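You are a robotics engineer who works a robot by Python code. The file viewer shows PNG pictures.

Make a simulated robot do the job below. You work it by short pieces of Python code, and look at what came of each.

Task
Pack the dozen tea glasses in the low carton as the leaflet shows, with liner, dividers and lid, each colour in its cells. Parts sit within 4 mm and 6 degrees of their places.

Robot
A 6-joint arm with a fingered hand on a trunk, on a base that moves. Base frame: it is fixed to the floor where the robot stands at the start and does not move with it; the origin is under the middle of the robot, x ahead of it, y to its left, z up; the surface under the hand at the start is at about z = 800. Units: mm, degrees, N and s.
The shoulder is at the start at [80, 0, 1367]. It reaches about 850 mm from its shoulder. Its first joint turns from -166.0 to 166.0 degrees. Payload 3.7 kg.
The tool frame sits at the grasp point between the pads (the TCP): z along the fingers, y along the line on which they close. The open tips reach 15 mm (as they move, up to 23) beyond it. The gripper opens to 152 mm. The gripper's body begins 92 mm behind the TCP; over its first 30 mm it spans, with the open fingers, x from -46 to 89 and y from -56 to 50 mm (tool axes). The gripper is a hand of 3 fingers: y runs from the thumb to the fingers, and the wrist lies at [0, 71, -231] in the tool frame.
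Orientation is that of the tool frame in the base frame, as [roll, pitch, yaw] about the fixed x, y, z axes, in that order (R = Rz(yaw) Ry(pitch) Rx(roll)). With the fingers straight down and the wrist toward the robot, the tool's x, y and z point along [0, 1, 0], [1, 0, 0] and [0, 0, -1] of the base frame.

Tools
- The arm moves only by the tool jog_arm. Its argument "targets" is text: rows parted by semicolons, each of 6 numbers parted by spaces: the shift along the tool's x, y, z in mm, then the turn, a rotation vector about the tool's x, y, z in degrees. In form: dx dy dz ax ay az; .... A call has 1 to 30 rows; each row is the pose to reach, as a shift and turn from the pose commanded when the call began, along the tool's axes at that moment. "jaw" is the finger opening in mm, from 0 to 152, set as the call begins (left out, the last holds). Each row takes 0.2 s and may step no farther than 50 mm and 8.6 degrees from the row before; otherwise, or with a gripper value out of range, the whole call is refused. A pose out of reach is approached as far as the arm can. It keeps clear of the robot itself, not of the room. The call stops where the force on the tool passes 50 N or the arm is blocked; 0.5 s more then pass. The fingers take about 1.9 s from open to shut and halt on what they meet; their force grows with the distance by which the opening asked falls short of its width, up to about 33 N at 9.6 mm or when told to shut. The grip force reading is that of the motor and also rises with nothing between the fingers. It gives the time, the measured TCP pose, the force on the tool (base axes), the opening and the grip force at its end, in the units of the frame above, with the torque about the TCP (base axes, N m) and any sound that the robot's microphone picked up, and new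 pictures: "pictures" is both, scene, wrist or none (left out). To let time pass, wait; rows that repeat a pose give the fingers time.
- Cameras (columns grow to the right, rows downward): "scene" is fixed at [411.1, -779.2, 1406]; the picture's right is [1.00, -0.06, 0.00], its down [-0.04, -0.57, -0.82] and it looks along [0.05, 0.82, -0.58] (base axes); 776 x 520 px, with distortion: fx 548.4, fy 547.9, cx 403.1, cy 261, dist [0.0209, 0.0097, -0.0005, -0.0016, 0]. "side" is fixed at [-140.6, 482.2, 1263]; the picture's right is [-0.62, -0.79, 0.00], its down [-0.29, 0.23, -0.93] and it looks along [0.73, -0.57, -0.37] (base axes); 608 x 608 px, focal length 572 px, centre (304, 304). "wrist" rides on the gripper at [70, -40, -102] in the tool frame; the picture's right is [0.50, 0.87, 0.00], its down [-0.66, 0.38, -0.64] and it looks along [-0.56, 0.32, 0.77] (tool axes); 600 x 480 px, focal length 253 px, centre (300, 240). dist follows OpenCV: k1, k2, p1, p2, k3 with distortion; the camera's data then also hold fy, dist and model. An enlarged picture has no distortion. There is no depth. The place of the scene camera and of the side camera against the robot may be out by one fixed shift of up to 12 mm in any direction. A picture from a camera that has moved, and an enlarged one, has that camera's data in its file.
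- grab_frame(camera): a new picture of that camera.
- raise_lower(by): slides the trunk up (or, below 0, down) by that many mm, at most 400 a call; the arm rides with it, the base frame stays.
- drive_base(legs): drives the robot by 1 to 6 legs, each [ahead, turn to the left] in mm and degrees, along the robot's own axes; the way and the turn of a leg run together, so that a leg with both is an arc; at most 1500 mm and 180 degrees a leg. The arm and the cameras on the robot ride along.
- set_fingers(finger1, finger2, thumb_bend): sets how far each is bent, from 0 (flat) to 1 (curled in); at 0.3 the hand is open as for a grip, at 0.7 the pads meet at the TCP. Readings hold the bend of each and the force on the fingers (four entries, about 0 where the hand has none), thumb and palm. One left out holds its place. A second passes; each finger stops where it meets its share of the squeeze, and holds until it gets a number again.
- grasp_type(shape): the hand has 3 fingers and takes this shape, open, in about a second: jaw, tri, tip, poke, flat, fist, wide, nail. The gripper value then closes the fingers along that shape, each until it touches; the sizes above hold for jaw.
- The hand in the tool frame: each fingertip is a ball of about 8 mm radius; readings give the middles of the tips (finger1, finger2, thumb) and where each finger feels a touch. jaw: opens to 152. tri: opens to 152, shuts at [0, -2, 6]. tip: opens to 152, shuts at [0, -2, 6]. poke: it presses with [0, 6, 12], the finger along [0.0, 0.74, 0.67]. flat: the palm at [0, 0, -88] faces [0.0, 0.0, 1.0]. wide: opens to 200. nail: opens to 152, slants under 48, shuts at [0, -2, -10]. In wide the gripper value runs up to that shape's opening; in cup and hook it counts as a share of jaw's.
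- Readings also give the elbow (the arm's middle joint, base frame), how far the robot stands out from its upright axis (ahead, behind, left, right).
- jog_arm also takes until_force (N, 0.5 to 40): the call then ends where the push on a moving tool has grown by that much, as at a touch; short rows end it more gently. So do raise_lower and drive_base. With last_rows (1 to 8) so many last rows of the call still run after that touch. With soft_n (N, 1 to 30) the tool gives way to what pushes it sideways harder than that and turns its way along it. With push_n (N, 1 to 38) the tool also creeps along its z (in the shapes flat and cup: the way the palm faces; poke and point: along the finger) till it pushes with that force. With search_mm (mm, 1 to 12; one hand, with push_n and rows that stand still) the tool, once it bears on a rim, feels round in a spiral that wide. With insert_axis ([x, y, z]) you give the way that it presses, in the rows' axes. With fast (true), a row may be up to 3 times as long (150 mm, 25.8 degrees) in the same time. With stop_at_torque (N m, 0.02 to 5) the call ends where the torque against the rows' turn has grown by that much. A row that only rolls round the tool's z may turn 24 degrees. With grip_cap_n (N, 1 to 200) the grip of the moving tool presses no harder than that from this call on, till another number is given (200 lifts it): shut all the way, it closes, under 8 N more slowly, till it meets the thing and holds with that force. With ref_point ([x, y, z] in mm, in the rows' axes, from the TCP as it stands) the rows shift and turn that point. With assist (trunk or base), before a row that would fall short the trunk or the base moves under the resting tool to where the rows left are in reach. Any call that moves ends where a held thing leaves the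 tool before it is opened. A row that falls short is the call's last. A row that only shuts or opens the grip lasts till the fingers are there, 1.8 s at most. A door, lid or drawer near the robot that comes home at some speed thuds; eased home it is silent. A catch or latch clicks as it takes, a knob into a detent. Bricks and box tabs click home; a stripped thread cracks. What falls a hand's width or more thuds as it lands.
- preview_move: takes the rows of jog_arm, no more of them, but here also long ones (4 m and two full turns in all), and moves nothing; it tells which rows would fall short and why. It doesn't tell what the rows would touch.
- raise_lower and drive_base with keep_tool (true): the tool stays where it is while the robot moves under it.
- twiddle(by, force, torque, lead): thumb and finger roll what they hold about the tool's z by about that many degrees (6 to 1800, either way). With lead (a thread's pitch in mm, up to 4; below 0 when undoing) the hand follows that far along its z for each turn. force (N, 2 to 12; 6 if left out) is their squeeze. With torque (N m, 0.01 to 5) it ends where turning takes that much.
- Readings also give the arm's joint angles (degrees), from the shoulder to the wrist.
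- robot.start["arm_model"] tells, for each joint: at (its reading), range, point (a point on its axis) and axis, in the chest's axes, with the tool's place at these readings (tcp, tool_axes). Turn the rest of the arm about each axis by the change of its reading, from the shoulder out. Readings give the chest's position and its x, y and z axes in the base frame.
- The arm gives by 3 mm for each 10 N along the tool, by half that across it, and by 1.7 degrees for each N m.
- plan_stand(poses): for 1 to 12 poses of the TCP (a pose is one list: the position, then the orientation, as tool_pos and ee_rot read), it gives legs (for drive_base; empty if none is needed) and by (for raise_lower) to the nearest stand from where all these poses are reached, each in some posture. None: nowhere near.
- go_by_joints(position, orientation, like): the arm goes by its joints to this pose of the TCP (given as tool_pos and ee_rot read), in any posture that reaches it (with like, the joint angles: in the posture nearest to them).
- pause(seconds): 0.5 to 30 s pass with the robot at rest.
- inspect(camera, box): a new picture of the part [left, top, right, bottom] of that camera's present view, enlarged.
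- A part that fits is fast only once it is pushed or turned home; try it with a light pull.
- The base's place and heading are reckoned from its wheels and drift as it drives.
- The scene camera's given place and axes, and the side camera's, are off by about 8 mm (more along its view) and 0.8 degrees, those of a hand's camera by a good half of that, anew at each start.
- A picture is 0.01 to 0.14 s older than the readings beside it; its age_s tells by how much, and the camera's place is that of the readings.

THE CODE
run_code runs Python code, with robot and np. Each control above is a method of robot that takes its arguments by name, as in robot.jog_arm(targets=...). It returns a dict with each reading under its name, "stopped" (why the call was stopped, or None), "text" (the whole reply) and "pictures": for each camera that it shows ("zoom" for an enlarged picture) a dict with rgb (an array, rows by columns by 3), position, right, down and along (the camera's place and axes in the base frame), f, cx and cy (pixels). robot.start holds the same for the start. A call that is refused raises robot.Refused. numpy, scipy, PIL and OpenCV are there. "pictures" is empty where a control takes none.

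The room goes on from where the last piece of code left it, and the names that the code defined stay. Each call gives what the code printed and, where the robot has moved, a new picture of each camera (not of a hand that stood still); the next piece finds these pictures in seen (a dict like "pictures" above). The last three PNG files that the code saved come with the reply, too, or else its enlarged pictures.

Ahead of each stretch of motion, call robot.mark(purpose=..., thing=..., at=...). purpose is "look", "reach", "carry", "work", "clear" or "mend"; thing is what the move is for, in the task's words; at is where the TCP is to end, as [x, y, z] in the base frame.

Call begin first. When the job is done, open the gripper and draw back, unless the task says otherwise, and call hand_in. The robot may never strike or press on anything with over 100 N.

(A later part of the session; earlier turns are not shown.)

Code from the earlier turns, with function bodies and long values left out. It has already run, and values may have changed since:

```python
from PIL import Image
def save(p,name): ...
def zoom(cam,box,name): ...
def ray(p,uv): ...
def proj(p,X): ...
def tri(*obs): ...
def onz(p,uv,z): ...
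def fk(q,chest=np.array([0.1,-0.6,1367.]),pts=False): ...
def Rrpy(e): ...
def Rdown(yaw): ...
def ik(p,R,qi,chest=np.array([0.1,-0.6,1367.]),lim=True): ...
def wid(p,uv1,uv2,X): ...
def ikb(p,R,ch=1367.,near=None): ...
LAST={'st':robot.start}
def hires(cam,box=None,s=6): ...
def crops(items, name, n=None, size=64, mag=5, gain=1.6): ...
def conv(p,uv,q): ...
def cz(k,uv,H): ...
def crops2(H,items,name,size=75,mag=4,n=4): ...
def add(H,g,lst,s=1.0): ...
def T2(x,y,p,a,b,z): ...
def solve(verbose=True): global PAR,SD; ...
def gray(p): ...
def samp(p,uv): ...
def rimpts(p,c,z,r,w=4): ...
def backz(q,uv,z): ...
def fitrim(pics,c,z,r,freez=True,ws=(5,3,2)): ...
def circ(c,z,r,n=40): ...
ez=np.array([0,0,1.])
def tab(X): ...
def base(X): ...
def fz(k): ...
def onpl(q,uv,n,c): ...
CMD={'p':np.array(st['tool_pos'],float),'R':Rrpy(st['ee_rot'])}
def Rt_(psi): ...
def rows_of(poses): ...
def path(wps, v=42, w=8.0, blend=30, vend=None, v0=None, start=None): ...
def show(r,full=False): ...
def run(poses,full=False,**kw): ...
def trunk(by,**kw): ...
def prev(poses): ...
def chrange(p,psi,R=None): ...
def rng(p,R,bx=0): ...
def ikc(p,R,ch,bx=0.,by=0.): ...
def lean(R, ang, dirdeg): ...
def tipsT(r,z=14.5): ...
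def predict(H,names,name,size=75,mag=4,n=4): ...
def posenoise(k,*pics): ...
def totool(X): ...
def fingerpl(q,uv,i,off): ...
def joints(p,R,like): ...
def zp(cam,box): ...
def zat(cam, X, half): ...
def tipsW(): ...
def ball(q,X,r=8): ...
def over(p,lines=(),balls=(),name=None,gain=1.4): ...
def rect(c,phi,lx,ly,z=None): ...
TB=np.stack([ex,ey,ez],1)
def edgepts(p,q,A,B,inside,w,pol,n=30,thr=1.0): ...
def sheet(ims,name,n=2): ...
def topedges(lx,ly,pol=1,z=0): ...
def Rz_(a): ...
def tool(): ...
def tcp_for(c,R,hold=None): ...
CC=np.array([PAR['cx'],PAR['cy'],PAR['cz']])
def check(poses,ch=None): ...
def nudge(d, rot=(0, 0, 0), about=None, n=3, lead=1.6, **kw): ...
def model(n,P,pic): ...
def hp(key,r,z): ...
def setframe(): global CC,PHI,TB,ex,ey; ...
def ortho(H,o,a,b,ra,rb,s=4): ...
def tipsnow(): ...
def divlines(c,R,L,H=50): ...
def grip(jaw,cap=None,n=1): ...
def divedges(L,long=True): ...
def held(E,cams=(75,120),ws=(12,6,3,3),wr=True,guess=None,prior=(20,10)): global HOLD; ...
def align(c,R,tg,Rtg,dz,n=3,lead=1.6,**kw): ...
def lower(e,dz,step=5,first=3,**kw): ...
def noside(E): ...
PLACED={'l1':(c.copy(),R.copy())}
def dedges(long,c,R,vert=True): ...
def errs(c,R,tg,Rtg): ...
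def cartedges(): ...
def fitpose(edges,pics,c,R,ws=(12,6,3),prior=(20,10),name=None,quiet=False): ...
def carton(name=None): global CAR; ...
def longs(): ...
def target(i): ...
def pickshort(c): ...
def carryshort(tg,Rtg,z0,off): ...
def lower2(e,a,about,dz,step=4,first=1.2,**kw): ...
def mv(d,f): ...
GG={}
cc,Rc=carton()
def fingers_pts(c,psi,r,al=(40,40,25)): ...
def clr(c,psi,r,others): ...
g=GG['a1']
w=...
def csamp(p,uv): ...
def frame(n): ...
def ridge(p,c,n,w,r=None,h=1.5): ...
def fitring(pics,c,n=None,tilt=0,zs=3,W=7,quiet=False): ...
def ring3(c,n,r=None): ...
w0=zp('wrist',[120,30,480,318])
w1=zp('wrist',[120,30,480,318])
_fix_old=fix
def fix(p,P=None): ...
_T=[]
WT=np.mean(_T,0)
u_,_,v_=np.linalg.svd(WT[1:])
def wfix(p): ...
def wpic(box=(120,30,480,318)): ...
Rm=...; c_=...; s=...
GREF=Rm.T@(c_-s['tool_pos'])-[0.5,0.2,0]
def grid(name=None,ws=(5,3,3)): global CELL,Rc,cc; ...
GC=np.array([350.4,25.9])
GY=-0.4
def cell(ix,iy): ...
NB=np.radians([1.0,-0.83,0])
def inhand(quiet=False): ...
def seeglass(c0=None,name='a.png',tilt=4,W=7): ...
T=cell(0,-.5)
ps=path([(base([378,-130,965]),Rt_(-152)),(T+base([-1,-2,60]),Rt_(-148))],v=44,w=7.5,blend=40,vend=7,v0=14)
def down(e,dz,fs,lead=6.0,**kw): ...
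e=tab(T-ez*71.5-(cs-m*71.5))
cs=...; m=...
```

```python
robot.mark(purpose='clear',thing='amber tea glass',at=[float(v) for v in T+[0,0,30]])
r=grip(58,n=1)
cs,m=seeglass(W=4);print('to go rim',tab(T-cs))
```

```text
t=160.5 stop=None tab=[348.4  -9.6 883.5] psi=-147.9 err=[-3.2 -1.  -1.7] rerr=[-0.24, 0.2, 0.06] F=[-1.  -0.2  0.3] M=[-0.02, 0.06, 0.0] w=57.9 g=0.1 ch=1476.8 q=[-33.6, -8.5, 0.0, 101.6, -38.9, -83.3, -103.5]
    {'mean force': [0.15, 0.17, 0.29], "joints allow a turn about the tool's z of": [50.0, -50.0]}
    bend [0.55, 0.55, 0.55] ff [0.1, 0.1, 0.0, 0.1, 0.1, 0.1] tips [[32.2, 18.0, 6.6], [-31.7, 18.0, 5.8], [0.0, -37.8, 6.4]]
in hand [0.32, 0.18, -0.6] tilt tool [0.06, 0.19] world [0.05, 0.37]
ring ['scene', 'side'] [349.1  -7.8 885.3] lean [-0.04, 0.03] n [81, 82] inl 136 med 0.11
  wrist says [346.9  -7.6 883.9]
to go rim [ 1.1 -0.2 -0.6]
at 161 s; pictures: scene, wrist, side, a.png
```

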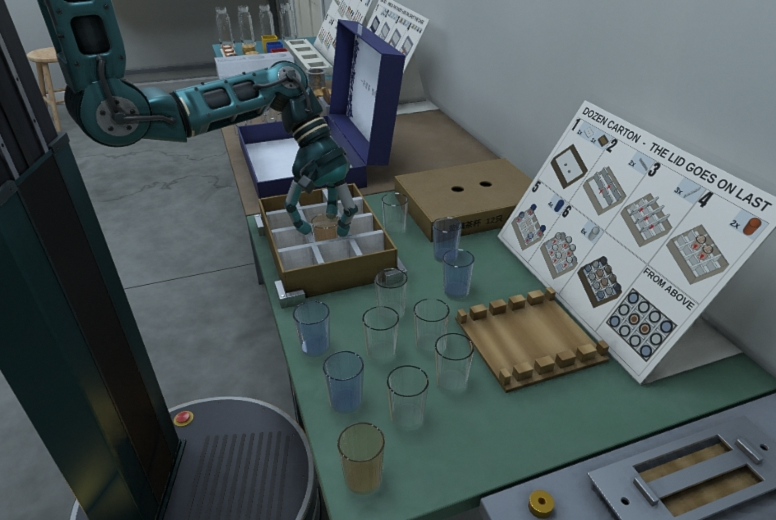

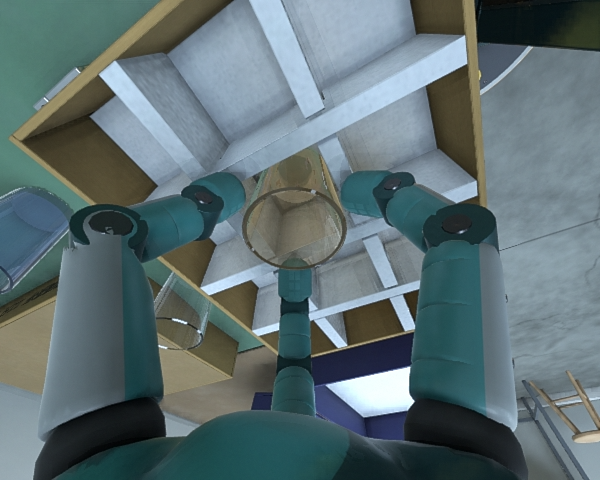

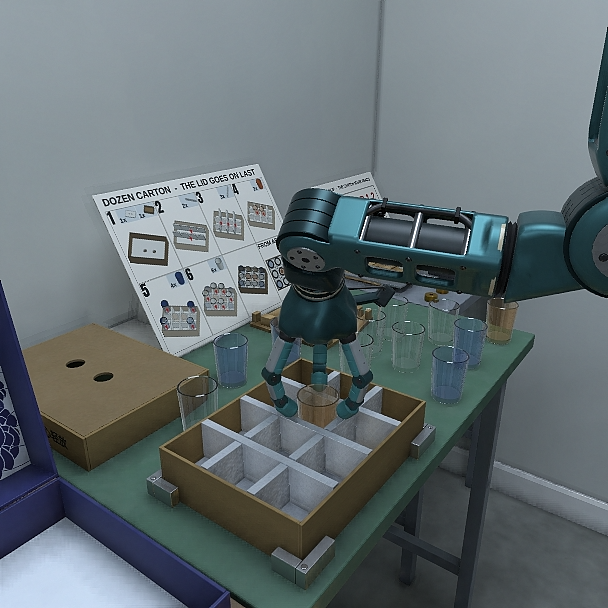

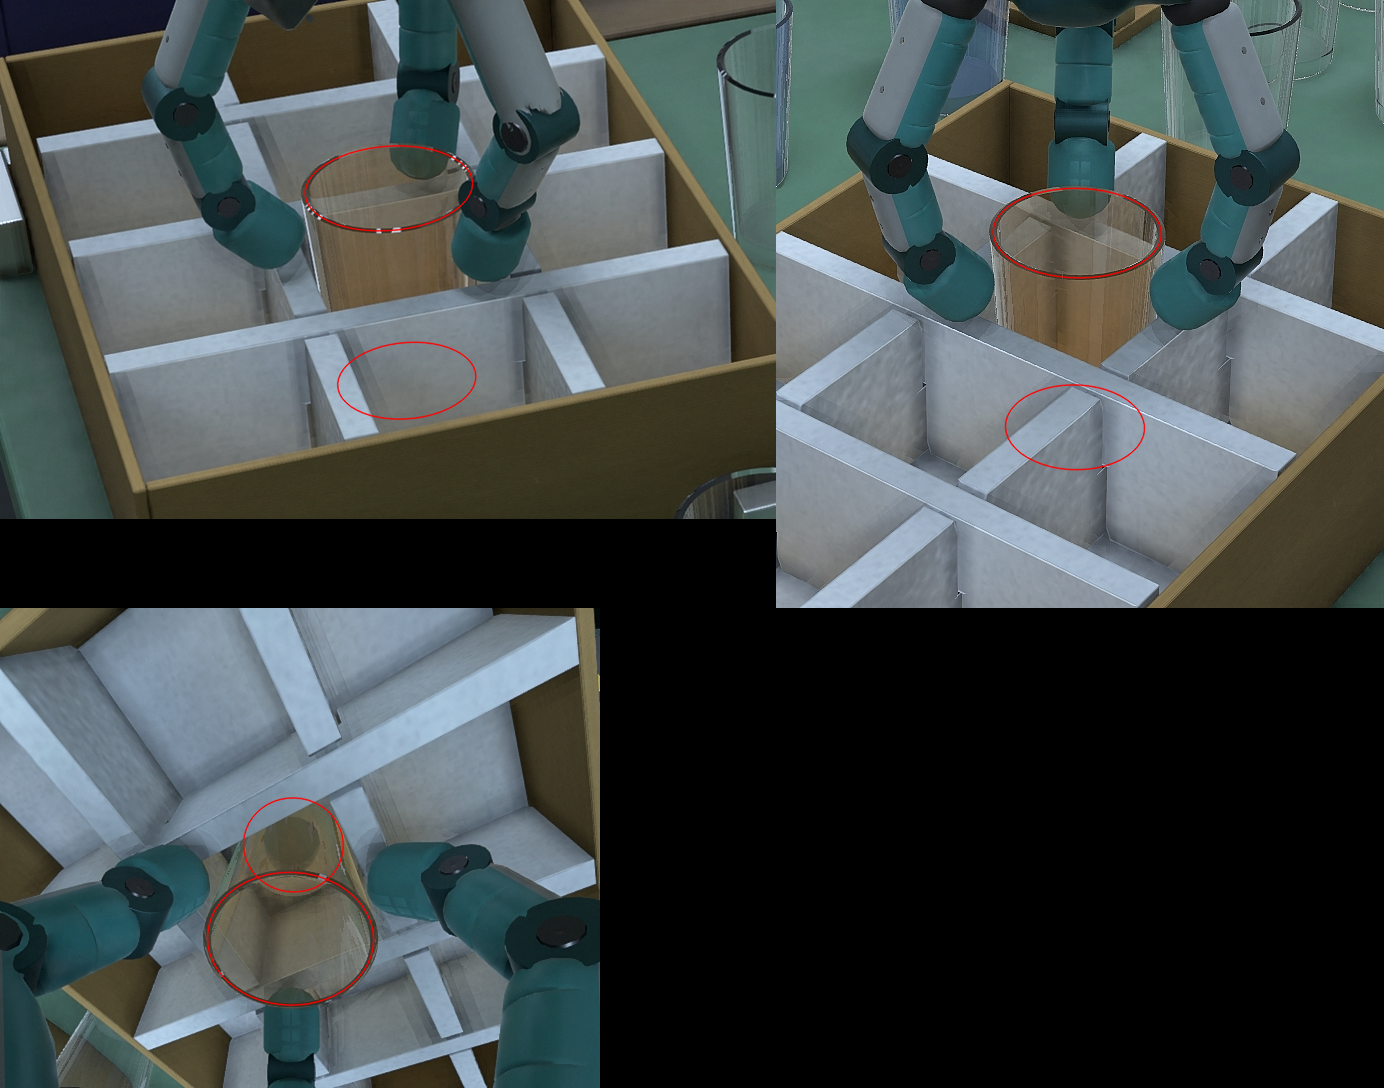

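```python
ZC=885.3
def cell(ix,iy,off=(0,0)):
    a=np.radians(GY);v=np.array([ix,iy])*67.8
    return base([GC[0]+v[0]*np.cos(a)-v[1]*np.sin(a)+off[0],GC[1]+v[0]*np.sin(a)+v[1]*np.cos(a)+off[1],ZC])
IN={(0,-.5):cs.copy()};LEFT=dict(GG);LEFT.pop('a1')
CMD['p']=CMD['p']+base([-2.3,-0.6,-1.8])
NAME={'a':'amber tea glass','b':'blue tea glass','c':'clear tea glass'}
def psi_now(): M=TB.T@CMD['R'];a=np.degrees(np.arctan2(M[1,0],M[0,0]));return a-360 if a>0 else a
def goto(k,psi,via=None,off=(-0.5,-2),top=926):
    g=GG[k];p0=CMD['p'].copy();h=g+base([off[0],off[1],26]);ps0=psi_now()
    mid=(p0+h)/2 if via is None else base([via[0],via[1],0]);mid[2]=top
    u=(mid-p0)*[1,1,0];L=np.linalg.norm(u);u/=L
    wp=[(p0+u*min(40,L*.45)+[0,0,top-3-p0[2]-0],Rt_(ps0+(psi-ps0)*0.1)),(mid,Rt_((ps0+psi)/2)),(h+(mid-h)*[1,1,0]/np.linalg.norm((mid-h)[:2])*min(25,L*.3)+[0,0,12],Rt_(psi-(psi-ps0)*0.05)),(h,Rt_(psi))]
    first=[(p0+[0,0,6],CMD['R']),(p0+[0,0,20],CMD['R'])]
    ps=first+path(wp,v=45,w=7.6,blend=20,vend=8,v0=18,start=first[-1])
    if not check(ps): return None
    robot.mark(purpose='reach',thing=NAME[k[0]],at=[float(v) for v in g])
    return run(ps)
def aim(k):
    q=wpic();tp_,tR=tool();c_,_=fitring([q],GG[k]+tR@(GREF*[1,1,0])*0,W=8);d=tab(c_-tp_-tR@GREF);print('to go',d)
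    Image.fromarray(over(q,[ring3(c_,ez),ring3(c_-ez*71.5,ez,22)])).save('b.png');return d
def take(k,d,jaw=64):
    p0=CMD['p'].copy()
    r=run([(p0+base([d[0]*min(1,f*2.5),d[1]*min(1,f*2.5),d[2]*f]),CMD['R']) for f in (0.2,0.52,0.84,1)],jaw=jaw)
    if r['stopped']: return False
    q=wpic();tp_,tR=tool();c_,_=fitring([q],tp_+tR@GREF,W=5,quiet=True);e=tR.T@(c_-tp_)-GREF;print('before grip',np.round(e,2).tolist())
    if np.hypot(e[0],e[1])>2.5 or abs(e[2])>2.5: return False
    r=grip(40,8,n=1);inhand();LEFT.pop(k,None);return min(np.array(r['finger forces'])[[0,1,4]])>3
r=goto('a2',-182,via=(315,-240))
if r and not r['stopped']:
    d=aim('a2')
    if np.hypot(d[0],d[1])<7 and -32<d[2]<-20: print(take('a2',d))
```

```text
rows 15 bad [] jump [] [[103, -84, -104, 1134], [110, -87, -110, 1134], [113, -81, -121, 1135], [111, -74, -133, 1134], [103, -69, -141, 1135], [91, -64, -145, 1143], [74, -58, -145, 1164], [62, -52, -142, 1180]] [62, -52, -142, 1180]
t=164.0 stop=None tab=[ 272.9 -479.   899.5] psi=-181.9 err=[ 0.6 -2.1  2.2] rerr=[-0.3, 0.11, 0.06] F=[0.2 0.4 0.2] M=[-0.01, 0.0, 0.03] w=59.3 g=0.1 ch=1476.8 q=[46.5, 24.8, 0.0, 61.1, -23.7, -51.9, -141.7]
    {"joints allow a turn about the tool's z of": [60.0, -20.0]}
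ring ['wrist'] [ 272.3 -476.1  871.3] lean [0.0, 0.0] n [89] inl 80 med 0.1
to go [ -0.5   0.8 -28.8]
t=165.2 stop=None tab=[ 272.9 -475.9  869.7] psi=-181.9 err=[1.2 0.3 1.2] rerr=[-0.4, 0.11, 0.06] F=[ 1.1 -0.3 -0.5] M=[0.01, 0.01, 0.02] w=64.9 g=0.1 ch=1476.8 q=[46.4, 25.9, 0.0, 52.9, -26.5, -45.5, -137.5]
    {"joints allow a turn about the tool's z of": [40.0, -20.0]}
before grip [0.5, -2.47, 0.37]
False
at 165 s; pictures: scene, wrist, side, b.png
```

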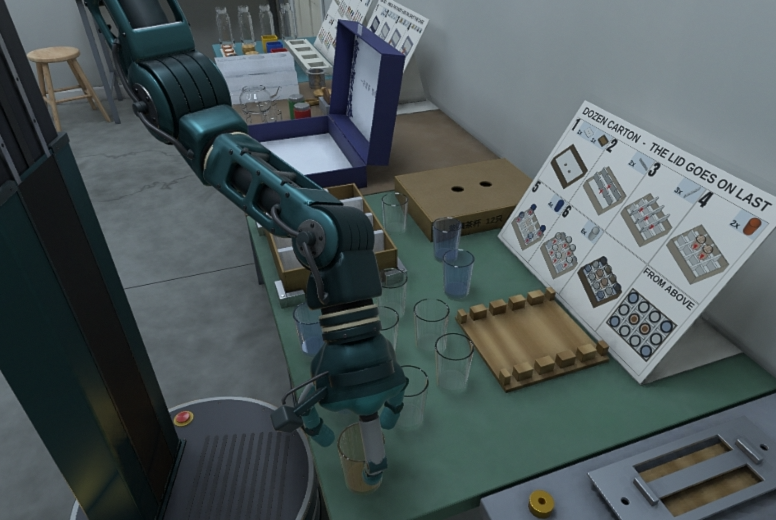

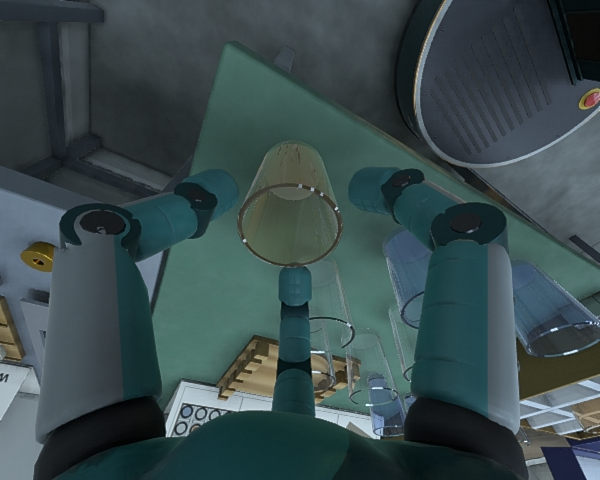

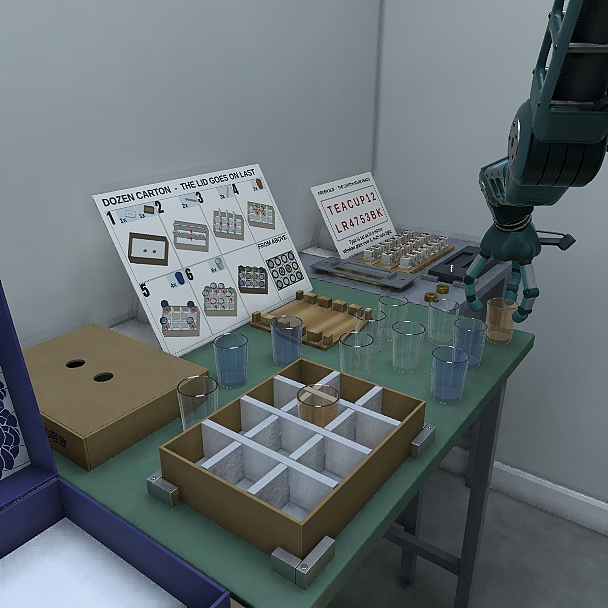

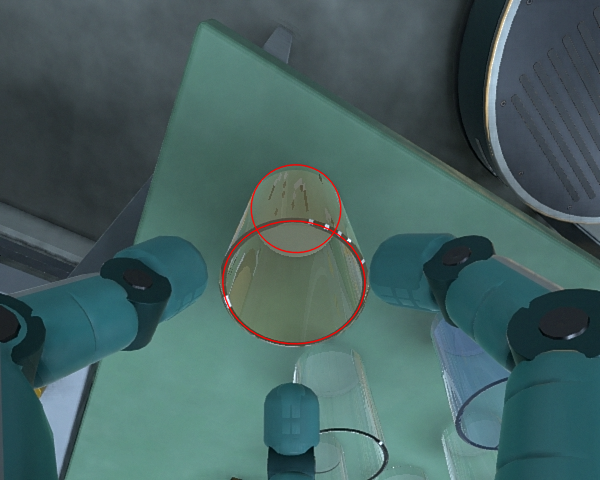

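```python
def centre_grip(k):
    q=wpic();tp_,tR=tool();c_,_=fitring([q],tp_+tR@GREF,W=5,quiet=True);e=tR.T@(c_-tp_)-GREF;print('before grip',np.round(e,2).tolist())
    if np.hypot(e[0],e[1])>4.5 or abs(e[2])>3: return False
    if np.hypot(e[0],e[1])>1.6: run([(CMD['p']+tR@(e*[0.7,0.7,0.5]),CMD['R'])])
    r=grip(40,8,n=1);inhand();LEFT.pop(k,None);return min(np.array(r['finger forces'])[[0,1,4]])>3
def carry(k,T,psi,via=None,top=968,hov=58,off=(0,-2),psih=None,appr=None):
    p0=CMD['p'].copy();h=T+base([off[0],off[1],hov]);ps0=psi_now();psih=psi if psih is None else psih
    mid=(p0+h)/2 if via is None else base([via[0],via[1],0]);mid[2]=top
    u=(mid-p0)*[1,1,0];L=np.linalg.norm(u);u/=L
    a=h.copy();a[2]=max(top,h[2]+10)
    wp=[(p0*[1,1,0]+[0,0,top-4],CMD['R']),(mid,Rt_((ps0+psih)/2)),(a,Rt_(psih)),(h,Rt_(psi))]
    ps=path(wp,v=42,w=7.5,blend=18,vend=6,v0=5)
    # clearance of the carried glass to the others
    O=list(LEFT.values())+list(IN.values());P=np.array([p0]+[p for p,_ in ps]);t=np.linspace(0,len(P)-1,400);P=np.stack([np.interp(t,np.arange(len(P)),P[:,i]) for i in range(3)],1);mc=99
    for o in O:
        hgt=o[2]-(P[:,2]-71.5);dr=np.linalg.norm(P[:,:2]-o[:2],axis=1)-26.35-(22+4.35*np.clip(hgt/71.5,0,1));mc=min(mc,np.hypot(np.maximum(dr,0),np.maximum(-hgt,0)).min())
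    print('clearance',round(mc,1))
    if not check(ps) or mc<6: return None
    robot.mark(purpose='carry',thing=NAME[k[0]],at=[float(v) for v in T])
    return run(ps)
def report(T,W=4):
    cs,m=seeglass(W=W);e=tab(T-ez*71.5-(cs-m*71.5));print('to go rim',tab(T-cs),'base',e);return cs,m,e
if centre_grip('a2'):
    T=cell(0,.5);r=carry('a2',T,-120,via=(325,-210))
    if r and not r['stopped']: cs,m,e=report(T,7)
```

```text
before grip [0.52, -2.48, 0.35]
t=165.8 stop=None tab=[ 271.8 -479.4  870.6] psi=-181.9 err=[ 0.5 -1.4  2.2] rerr=[-0.4, 0.11, 0.06] F=[-0.5 -0.3 -0.2] M=[0.0, -0.02, 0.0] w=64.9 g=0.1 ch=1476.8 q=[46.6, 26.3, 0.0, 52.0, -26.5, -45.0, -137.5]
    {"joints allow a turn about the tool's z of": [40.0, -20.0]}
t=166.9 stop=None tab=[ 271.8 -479.2  870.1] psi=-181.9 err=[ 0.4 -1.2  1.7] rerr=[-0.4, 0.11, 0.06] F=[ 0.9 -0.8 -0.2] M=[-0.03, 0.01, -0.04] w=51.7 g=8.4 ch=1476.8 q=[46.6, 26.3, 0.0, 52.0, -26.5, -44.9, -137.5]
    {'mean force': [-0.08, -0.08, 0.23], 'touch': [[22.4, 14.4, 5.5], [-23.8, 12.0, 4.6], [-1.4, -24.6, 5.5]], "joints allow a turn about the tool's z of": [40.0, -20.0]}
    bend [0.57, 0.58, 0.57] ff [5.6, 5.8, 0.0, 0.0, 5.0, 0.1] tips [[27.6, 15.9, 4.9], [-28.5, 16.0, 6.0], [0.3, -32.3, 5.2]]
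in hand [-0.53, 0.45, -0.67] tilt tool [-0.51, 0.26] world [0.63, 0.63]
clearance 10.5
rows 18 bad [] jump [] [[57, -49, -140, 1183], [86, -69, -151, 1163], [108, -74, -155, 1137], [120, -77, -150, 1134], [125, -82, -138, 1137], [121, -88, -128, 1134]] [115, -84, -124, 1134]
t=171.0 stop=None tab=[351.3  56.  942.7] psi=-119.9 err=[ 0.7 -1.8 -0.6] rerr=[-0.42, 0.47, 0.06] F=[ 0.2 -0.6 -1.3] M=[0.0, 0.01, -0.01] w=50.2 g=7.7 ch=1476.8 q=[-44.3, -8.8, 0.0, 114.8, -33.3, -83.8, -125.0]
    {'touch': [[22.0, 13.3, 4.9], [-23.0, 12.8, 5.7], [-0.8, -25.9, 5.7]], "joints allow a turn about the tool's z of": [50.0, -40.0]}
in hand [-0.45, 0.13, -1.05] tilt tool [-1.18, 0.72] world [0.43, 1.8]
ring ['scene', 'side'] [352.   58.3 944.4] lean [1.15, 0.09] n [75, 65] inl 89 med 0.14
  wrist says [349.5  57.3 944.4]
to go rim [ -1.4   1.5 -59.1] base [ -0.4   2.7 -59.1]
at 171 s; pictures: scene, wrist, side, a.png
```

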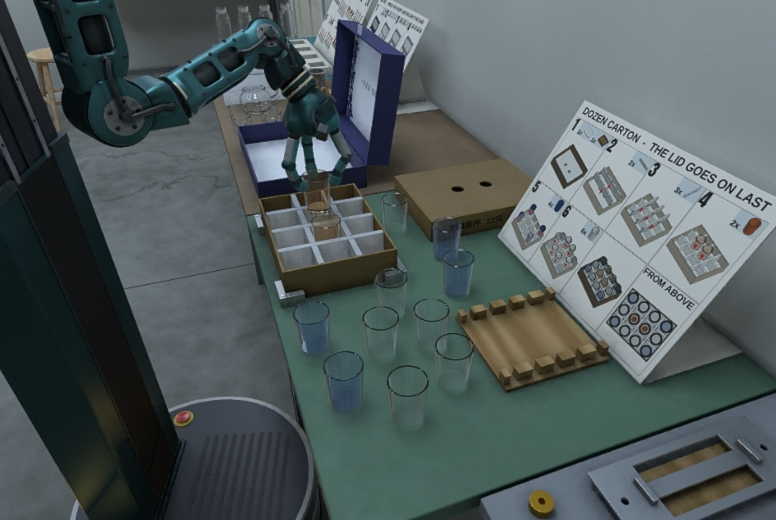

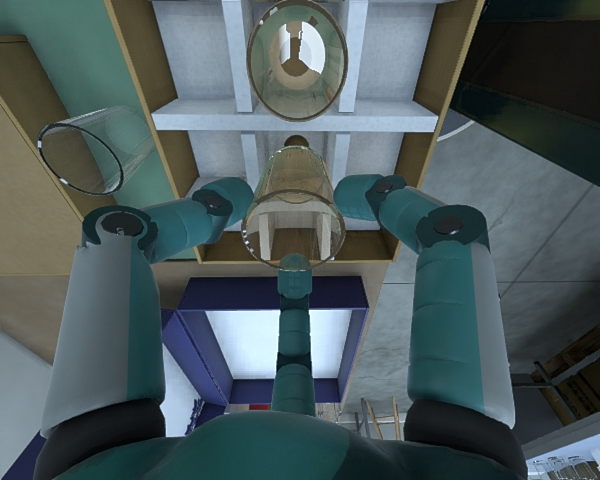

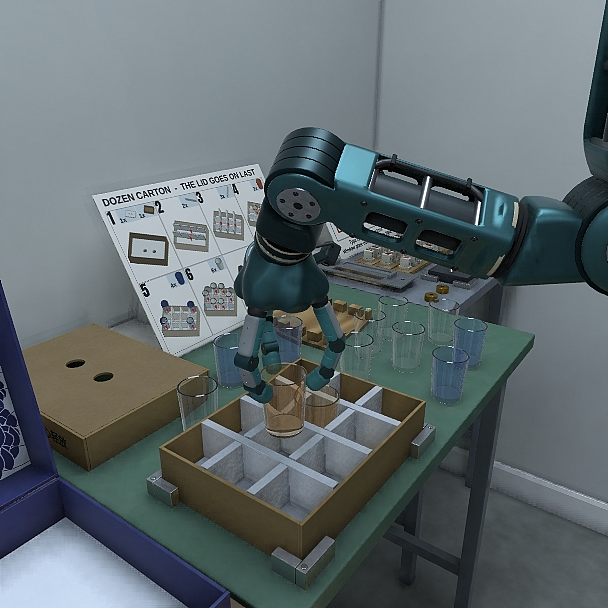

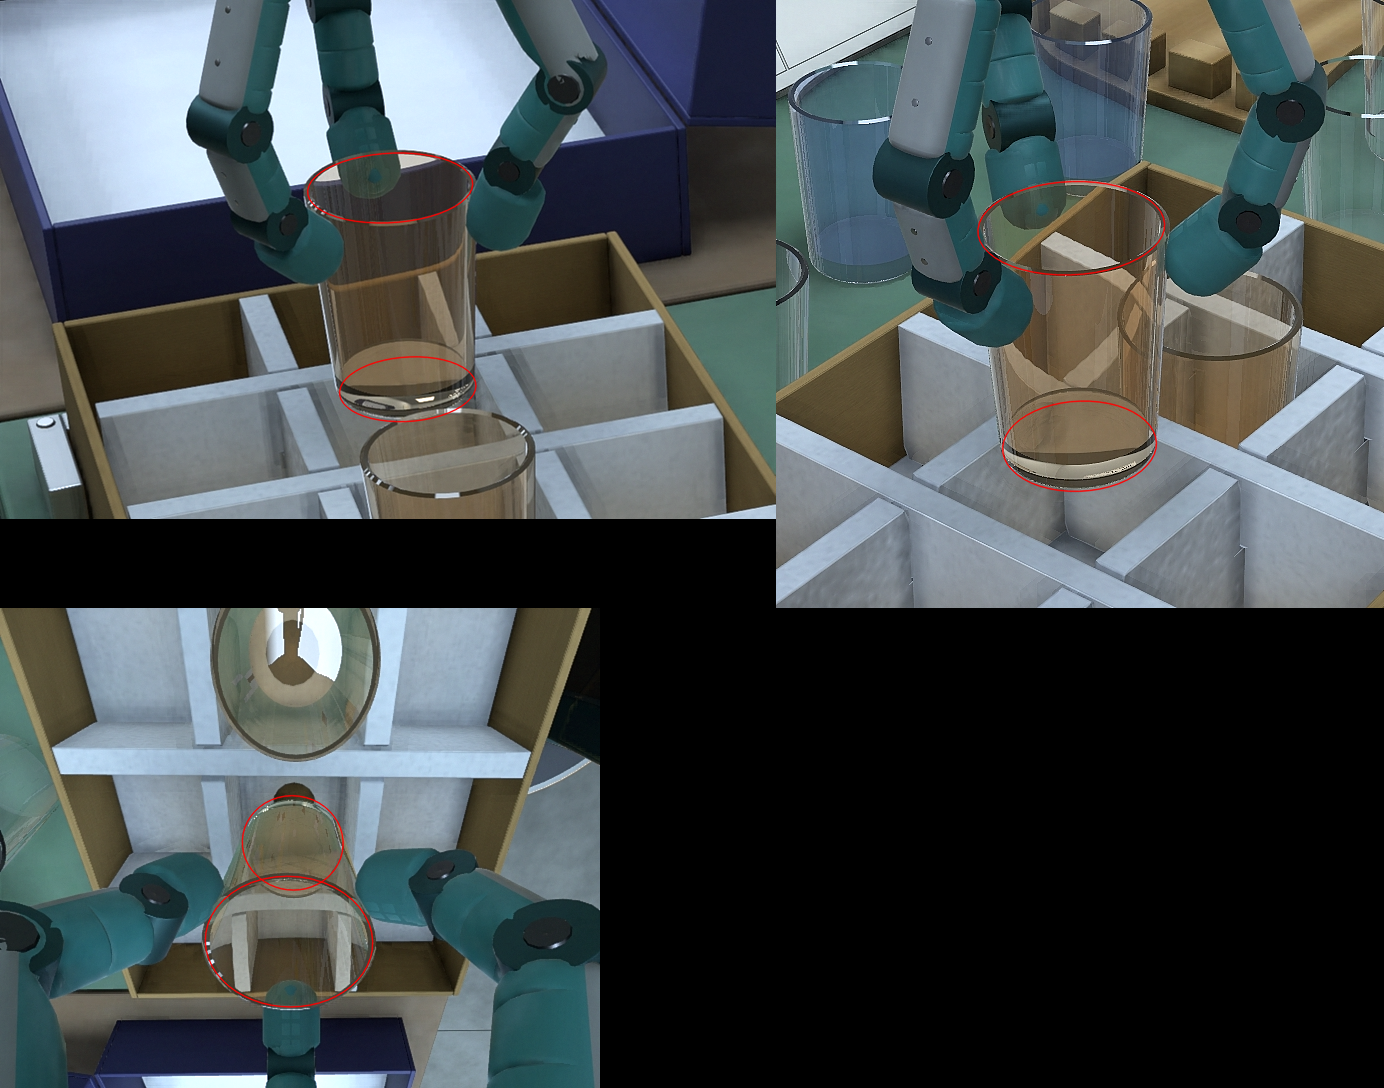

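```python
def seeglass(c0=None,name='a.png',tilt=4,W=7):
    q,cw,nw,n=inhand();c0=cw+base([1.5,0,1]) if c0 is None else c0
    pics=[zat('scene',c0-[0,0,25],44),zat('side',c0-[0,0,25],75)]
    cs,ns=fitring(pics,c0,-tool()[1][:,2],tilt=tilt,W=W);print('  wrist says',tab(cw))
    m=0.7*ns+0.3*n;m/=np.linalg.norm(m)
    sheet([over(p,[ring3(cs,m),ring3(cs-m*71.5,m,22)]) for p in pics],name)
    if np.linalg.norm(cs-cw)>5: raise Exception('fits disagree')
    return cs,m
def shrink(e): 
    e=np.array(e[:2],float);n=np.linalg.norm(e);return e*0 if n<0.5 else e*max(0.5,(n-1.0)/n)
def stage1(T,e,psi=None):
    dz=-e[2]-8;p0=CMD['p'].copy();s=shrink(e);a0=psi_now();psi=a0 if psi is None else psi
    fs=(0.08,0.26,0.52,0.78,0.94,1) if dz<60 else (0.07,0.22,0.42,0.62,0.81,0.95,1)
    r=run([(p0+base([s[0]*min(1,f*dz/10),s[1]*min(1,f*dz/10),-dz*f]),Rt_(a0+(psi-a0)*min(1,f*1.5))) for f in fs])
    return report(T)
def stage2(T,e):
    r=down(shrink(e),-e[2]+0.8,(0.35,0.65,0.85,1),lead=4,until_force=2.5)
    return report(T)
def letgo(k,key,T,jaw=58):
    robot.mark(purpose='clear',thing=NAME[k[0]],at=[float(v) for v in T+[0,0,25]])
    r=grip(jaw,n=1);cs,m=seeglass(W=4);IN[key]=cs;print('placed',key,tab(cs-cell(*key)))
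def setdown(k,key,T,e,psi=None,jaw=58):
    cs,m,e=stage1(T,e,psi)
    if np.abs(e[:2]).max()>3.2: return False
    cs,m,e=stage2(T,e)
    if np.hypot(*e[:2])>2.2 or abs(e[2])>1.5: return False
    letgo(k,key,T,jaw);return True
print(setdown('a2',(0,.5),T,np.array([-0.8,2.0,-59.1])))
```

```text
t=172.7 stop=None tab=[350.4  60.8 890.4] psi=-119.9 err=[ 0.2  1.9 -1.8] rerr=[-0.33, 0.42, 0.06] F=[-0.3 -0.8 -1.1] M=[0.02, -0.01, -0.01] w=50.4 g=8.1 ch=1476.8 q=[-45.2, -9.0, 0.0, 103.5, -34.8, -74.8, -117.8]
    {'touch': [[22.9, 13.6, 4.8], [-22.6, 13.2, 4.7], [-1.6, -26.1, 5.0]], "joints allow a turn about the tool's z of": [60.0, -40.0]}
in hand [-0.58, 0.23, -0.8] tilt tool [1.3, -0.75] world [0.43, -1.17]
ring ['scene', 'side'] [351.2  62.  891.8] lean [1.18, -0.02] n [67, 75] inl 117 med 0.12
  wrist says [348.7  63.3 890.9]
to go rim [-0.6 -2.2 -6.5] base [ 0.6 -2.7 -6.5]
t=174.0 stop=None tab=[350.6  58.3 884. ] psi=-119.9 err=[ 0.1  1.2 -0.9] rerr=[-0.33, 0.42, 0.06] F=[ 0.1 -1.  -0.1] M=[0.01, 0.04, 0.0] w=50.1 g=8.3 ch=1476.8 q=[-44.6, -9.1, 0.0, 102.3, -34.9, -73.3, -117.5]
    {'touch': [[21.8, 13.4, 5.7], [-22.9, 12.9, 5.6], [-1.6, -26.0, 4.7]], "joints allow a turn about the tool's z of": [70.0, -40.0]}
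in hand [-0.46, 0.21, -0.84] tilt tool [-0.24, 0.26] world [0.31, 0.67]
ring ['scene', 'side'] [351.4  59.5 885.7] lean [0.73, -0.24] n [78, 77] inl 124 med 0.17
  wrist says [348.7  60.2 884.9]
to go rim [-0.7  0.3 -0.4] base [ 0.   0.3 -0.4]
t=175.3 stop=None tab=[350.5  58.3 884.2] psi=-119.9 err=[-0.1  1.1 -0.7] rerr=[-0.33, 0.42, 0.06] F=[0.3 0.2 0.3] M=[-0.02, -0.02, -0.05] w=57.8 g=0.1 ch=1476.8 q=[-44.6, -9.1, 0.0, 102.4, -34.9, -73.4, -117.5]
    {'mean force': [0.11, -0.09, -0.15], "joints allow a turn about the tool's z of": [70.0, -40.0]}
    bend [0.55, 0.55, 0.55] ff [0.0, 0.1, 0.0, 0.0, 0.1, 0.1] tips [[31.6, 17.9, 5.7], [-31.5, 18.1, 5.8], [-0.2, -36.5, 5.7]]
in hand [-0.18, 1.02, -0.15] tilt tool [1.98, 0.48] world [-0.98, -1.15]
ring ['scene', 'side'] [350.5  59.5 885.3] lean [0.01, -0.01] n [80, 86] inl 149 med 0.12
  wrist says [347.7  60.5 884.6]
placed (0, 0.5) [-0.1 -0.3  0. ]
True
at 175 s; pictures: scene, wrist, side, a.png
```

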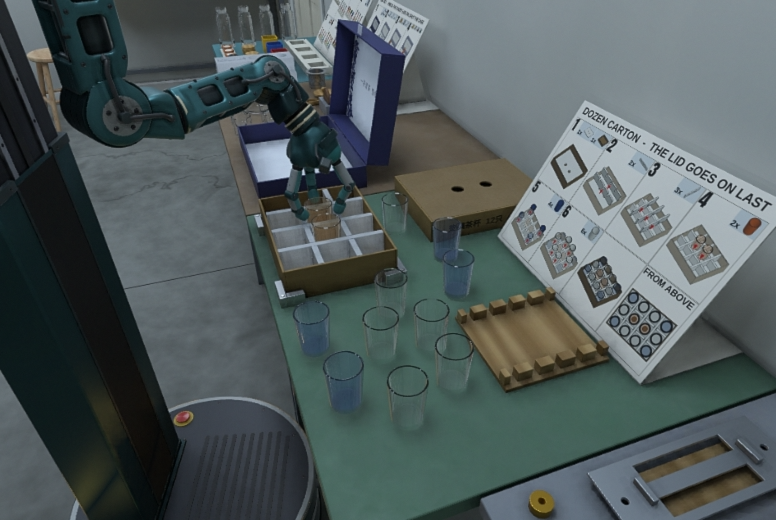

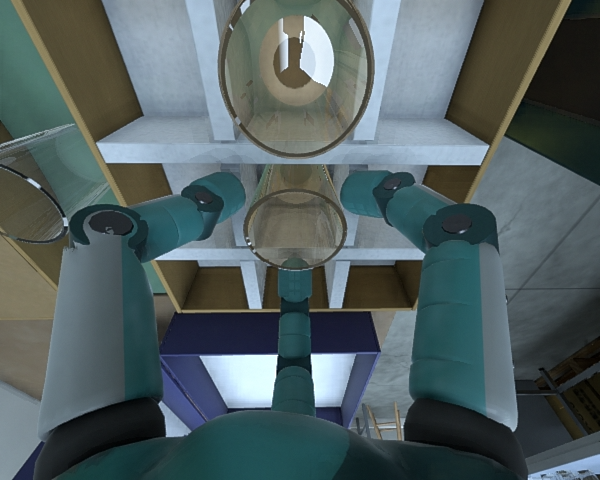

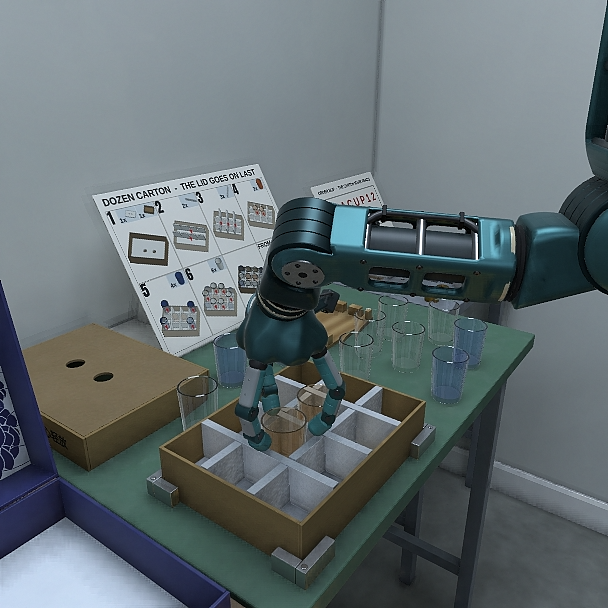

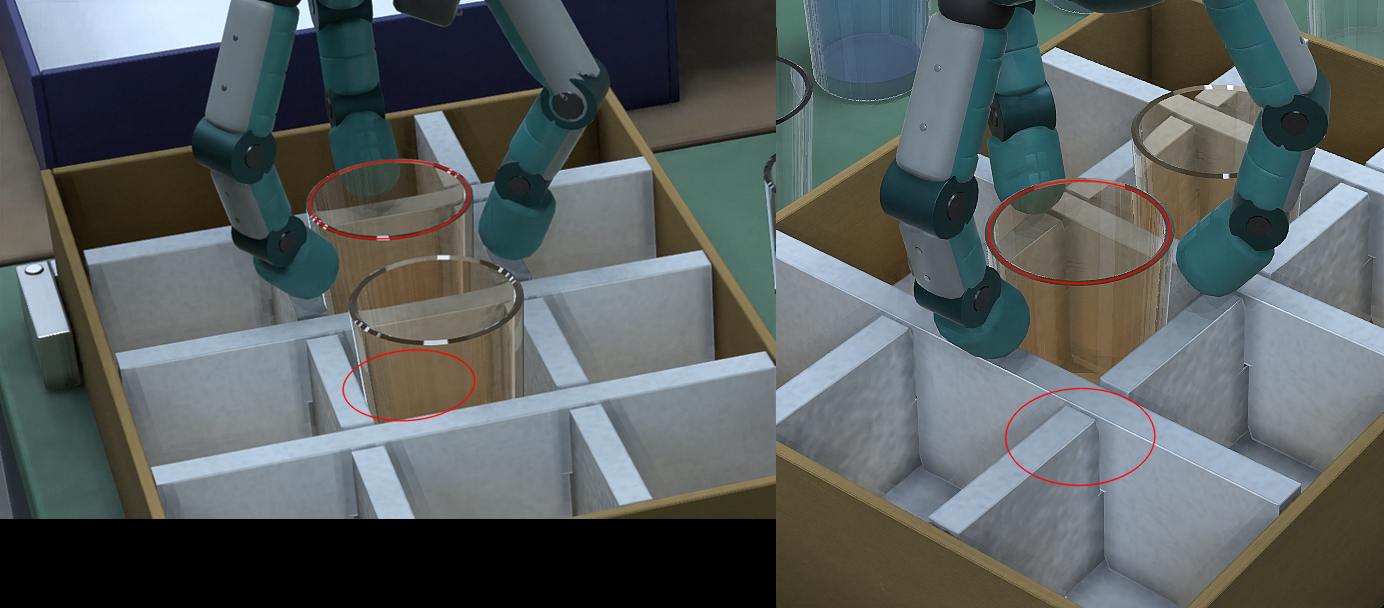

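```python
def goto(k,psi,via=None,off=(-0.5,-1.5),top=926):
    g=GG[k];p0=CMD['p'].copy();h=g+base([off[0],off[1],25]);ps0=psi_now()
    mid=(p0+h)/2 if via is None else base([via[0],via[1],0]);mid[2]=top
    u=(mid-p0)*[1,1,0];L=np.linalg.norm(u);u/=L
    wp=[(p0+u*min(30,L*.4)+[0,0,top-4-p0[2]],Rt_(ps0+(psi-ps0)*0.08)),(mid,Rt_((ps0+psi)/2)),(h+[0,0,20],Rt_(psi)),(h,Rt_(psi))]
    first=[(p0+[0,0,6],CMD['R']),(p0+[0,0,21],CMD['R'])]
    ps=first+path(wp,v=45,w=7.6,blend=16,vend=6,v0=18,start=first[-1])
    if not check(ps): return None
    robot.mark(purpose='reach',thing=NAME[k[0]],at=[float(v) for v in g])
    return run(ps)
def take(k,d,jaw=64):
    p0=CMD['p'].copy();s=shrink(d)
    r=run([(p0+base([s[0]*min(1,f*2.5),s[1]*min(1,f*2.5),(d[2]+0.4)*f]),CMD['R']) for f in (0.2,0.52,0.84,1)],jaw=jaw)
    return (not r['stopped']) and centre_grip(k)
def fetch(k,psi,via=None,**kw):
    r=goto(k,psi,via,**kw)
    if not r or r['stopped']: return False
    d=aim(k)
    return np.hypot(d[0],d[1])<7 and -32<d[2]<-19 and take(k,d)
def bring(k,T,psi,**kw):
    r=carry(k,T,psi,**kw)
    if r and not r['stopped']: return report(T,7)[2]
k='b1';key=(1,1.5);T=cell(*key,off=(0.6,0.6))
if fetch(k,-140): e=bring(k,T,-122,off=(-0.5,-1.5))
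```

```text
rows 10 bad [] jump [] [[104, -74, -118, 1134], [108, -77, -120, 1134], [108, -78, -124, 1134], [104, -77, -127, 1134], [98, -76, -129, 1138], [90, -73, -128, 1146], [80, -70, -127, 1159], [70, -67, -124, 1174], [63, -64, -121, 1183], [59, -61, -120, 1185]] [59, -61, -120, 1185]
t=177.8 stop=None tab=[559.2 -77.2 895.9] psi=-140.0 err=[-0.5  0.5 -0.4] rerr=[0.17, 0.27, -0.04] F=[ 0.3  0.  -0.4] M=[-0.01, 0.01, 0.0] w=58.9 g=0.0 ch=1476.8 q=[-16.0, 26.0, 0.0, 58.4, -34.0, -61.1, -119.6]
    {"joints allow a turn about the tool's z of": [50.0, -30.0]}
ring ['wrist'] [559.2 -76.2 871.3] lean [0.0, 0.0] n [73] inl 54 med 0.18
to go [  1.5  -0.5 -25.2]
t=179.0 stop=None tab=[560.7 -78.2 872.4] psi=-139.9 err=[ 0.3 -0.2  0.9] rerr=[0.23, 0.19, 0.06] F=[-0.2 -0.5  1. ] M=[-0.0, 0.03, 0.03] w=64.5 g=0.0 ch=1476.8 q=[-15.8, 28.1, 0.0, 49.4, -36.4, -55.3, -115.1]
    {"joints allow a turn about the tool's z of": [30.0, -30.0]}
before grip [-0.14, 0.79, 1.38]
t=179.9 stop=None tab=[560.3 -78.3 871.9] psi=-139.9 err=[-0.1 -0.3  0.4] rerr=[0.23, 0.19, 0.06] F=[ 0.1 -0.1  0.7] M=[-0.02, -0.02, -0.01] w=50.5 g=8.1 ch=1476.8 q=[-15.8, 28.1, 0.0, 49.4, -36.4, -55.3, -115.1]
    {'mean force': [-0.11, 0.08, -0.04], 'touch': [[22.6, 13.9, 4.5], [-23.3, 12.0, 5.3], [-1.3, -25.7, 4.9]], "joints allow a turn about the tool's z of": [30.0, -30.0]}
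    bend [0.57, 0.58, 0.57] ff [6.0, 6.2, 0.0, 0.0, 5.5, 0.0] tips [[28.5, 16.2, 5.4], [-27.8, 15.6, 6.3], [-0.1, -31.9, 5.0]]
in hand [0.06, -0.22, -0.5] tilt tool [0.8, 2.25] world [-1.86, 0.98]
clearance 24.2
rows 11 bad [] jump [] [[56, -59, -118, 1187], [65, -66, -123, 1182], [75, -74, -128, 1180], [83, -78, -129, 1169], [89, -81, -129, 1160], [94, -83, -128, 1153], [98, -86, -126, 1148], [100, -88, -124, 1145], [102, -90, -122, 1143], [100, -88, -119, 1143], [97, -86, -118, 1142]] [97, -86, -118, 1142]
t=182.5 stop=None tab=[421.7 129.1 943.1] psi=-121.9 err=[ 2.7  2.8 -0.2] rerr=[-0.15, 0.33, 0.06] F=[ 0.7  0.2 -0.6] M=[-0.01, 0.02, -0.02] w=49.8 g=8.3 ch=1476.8 q=[-49.7, 7.5, 0.0, 96.5, -36.0, -86.0, -117.9]
    {'touch': [[23.4, 14.0, 5.2], [-22.5, 13.7, 5.3], [-1.2, -26.3, 5.2]], "joints allow a turn about the tool's z of": [50.0, -50.0]}
in hand [0.51, 0.36, -0.22] tilt tool [-1.08, -0.45] world [1.29, 0.82]
ring ['scene', 'side'] [420.9 129.2 942.8] lean [-0.1, 0.06] n [67, 80] inl 112 med 0.12
  wrist says [419.4 130.1 943.4]
to go rim [ -1.4  -1.5 -57.5] base [ -1.   -1.1 -57.5]
at 183 s; pictures: scene, wrist, side, b.png, a.png
```

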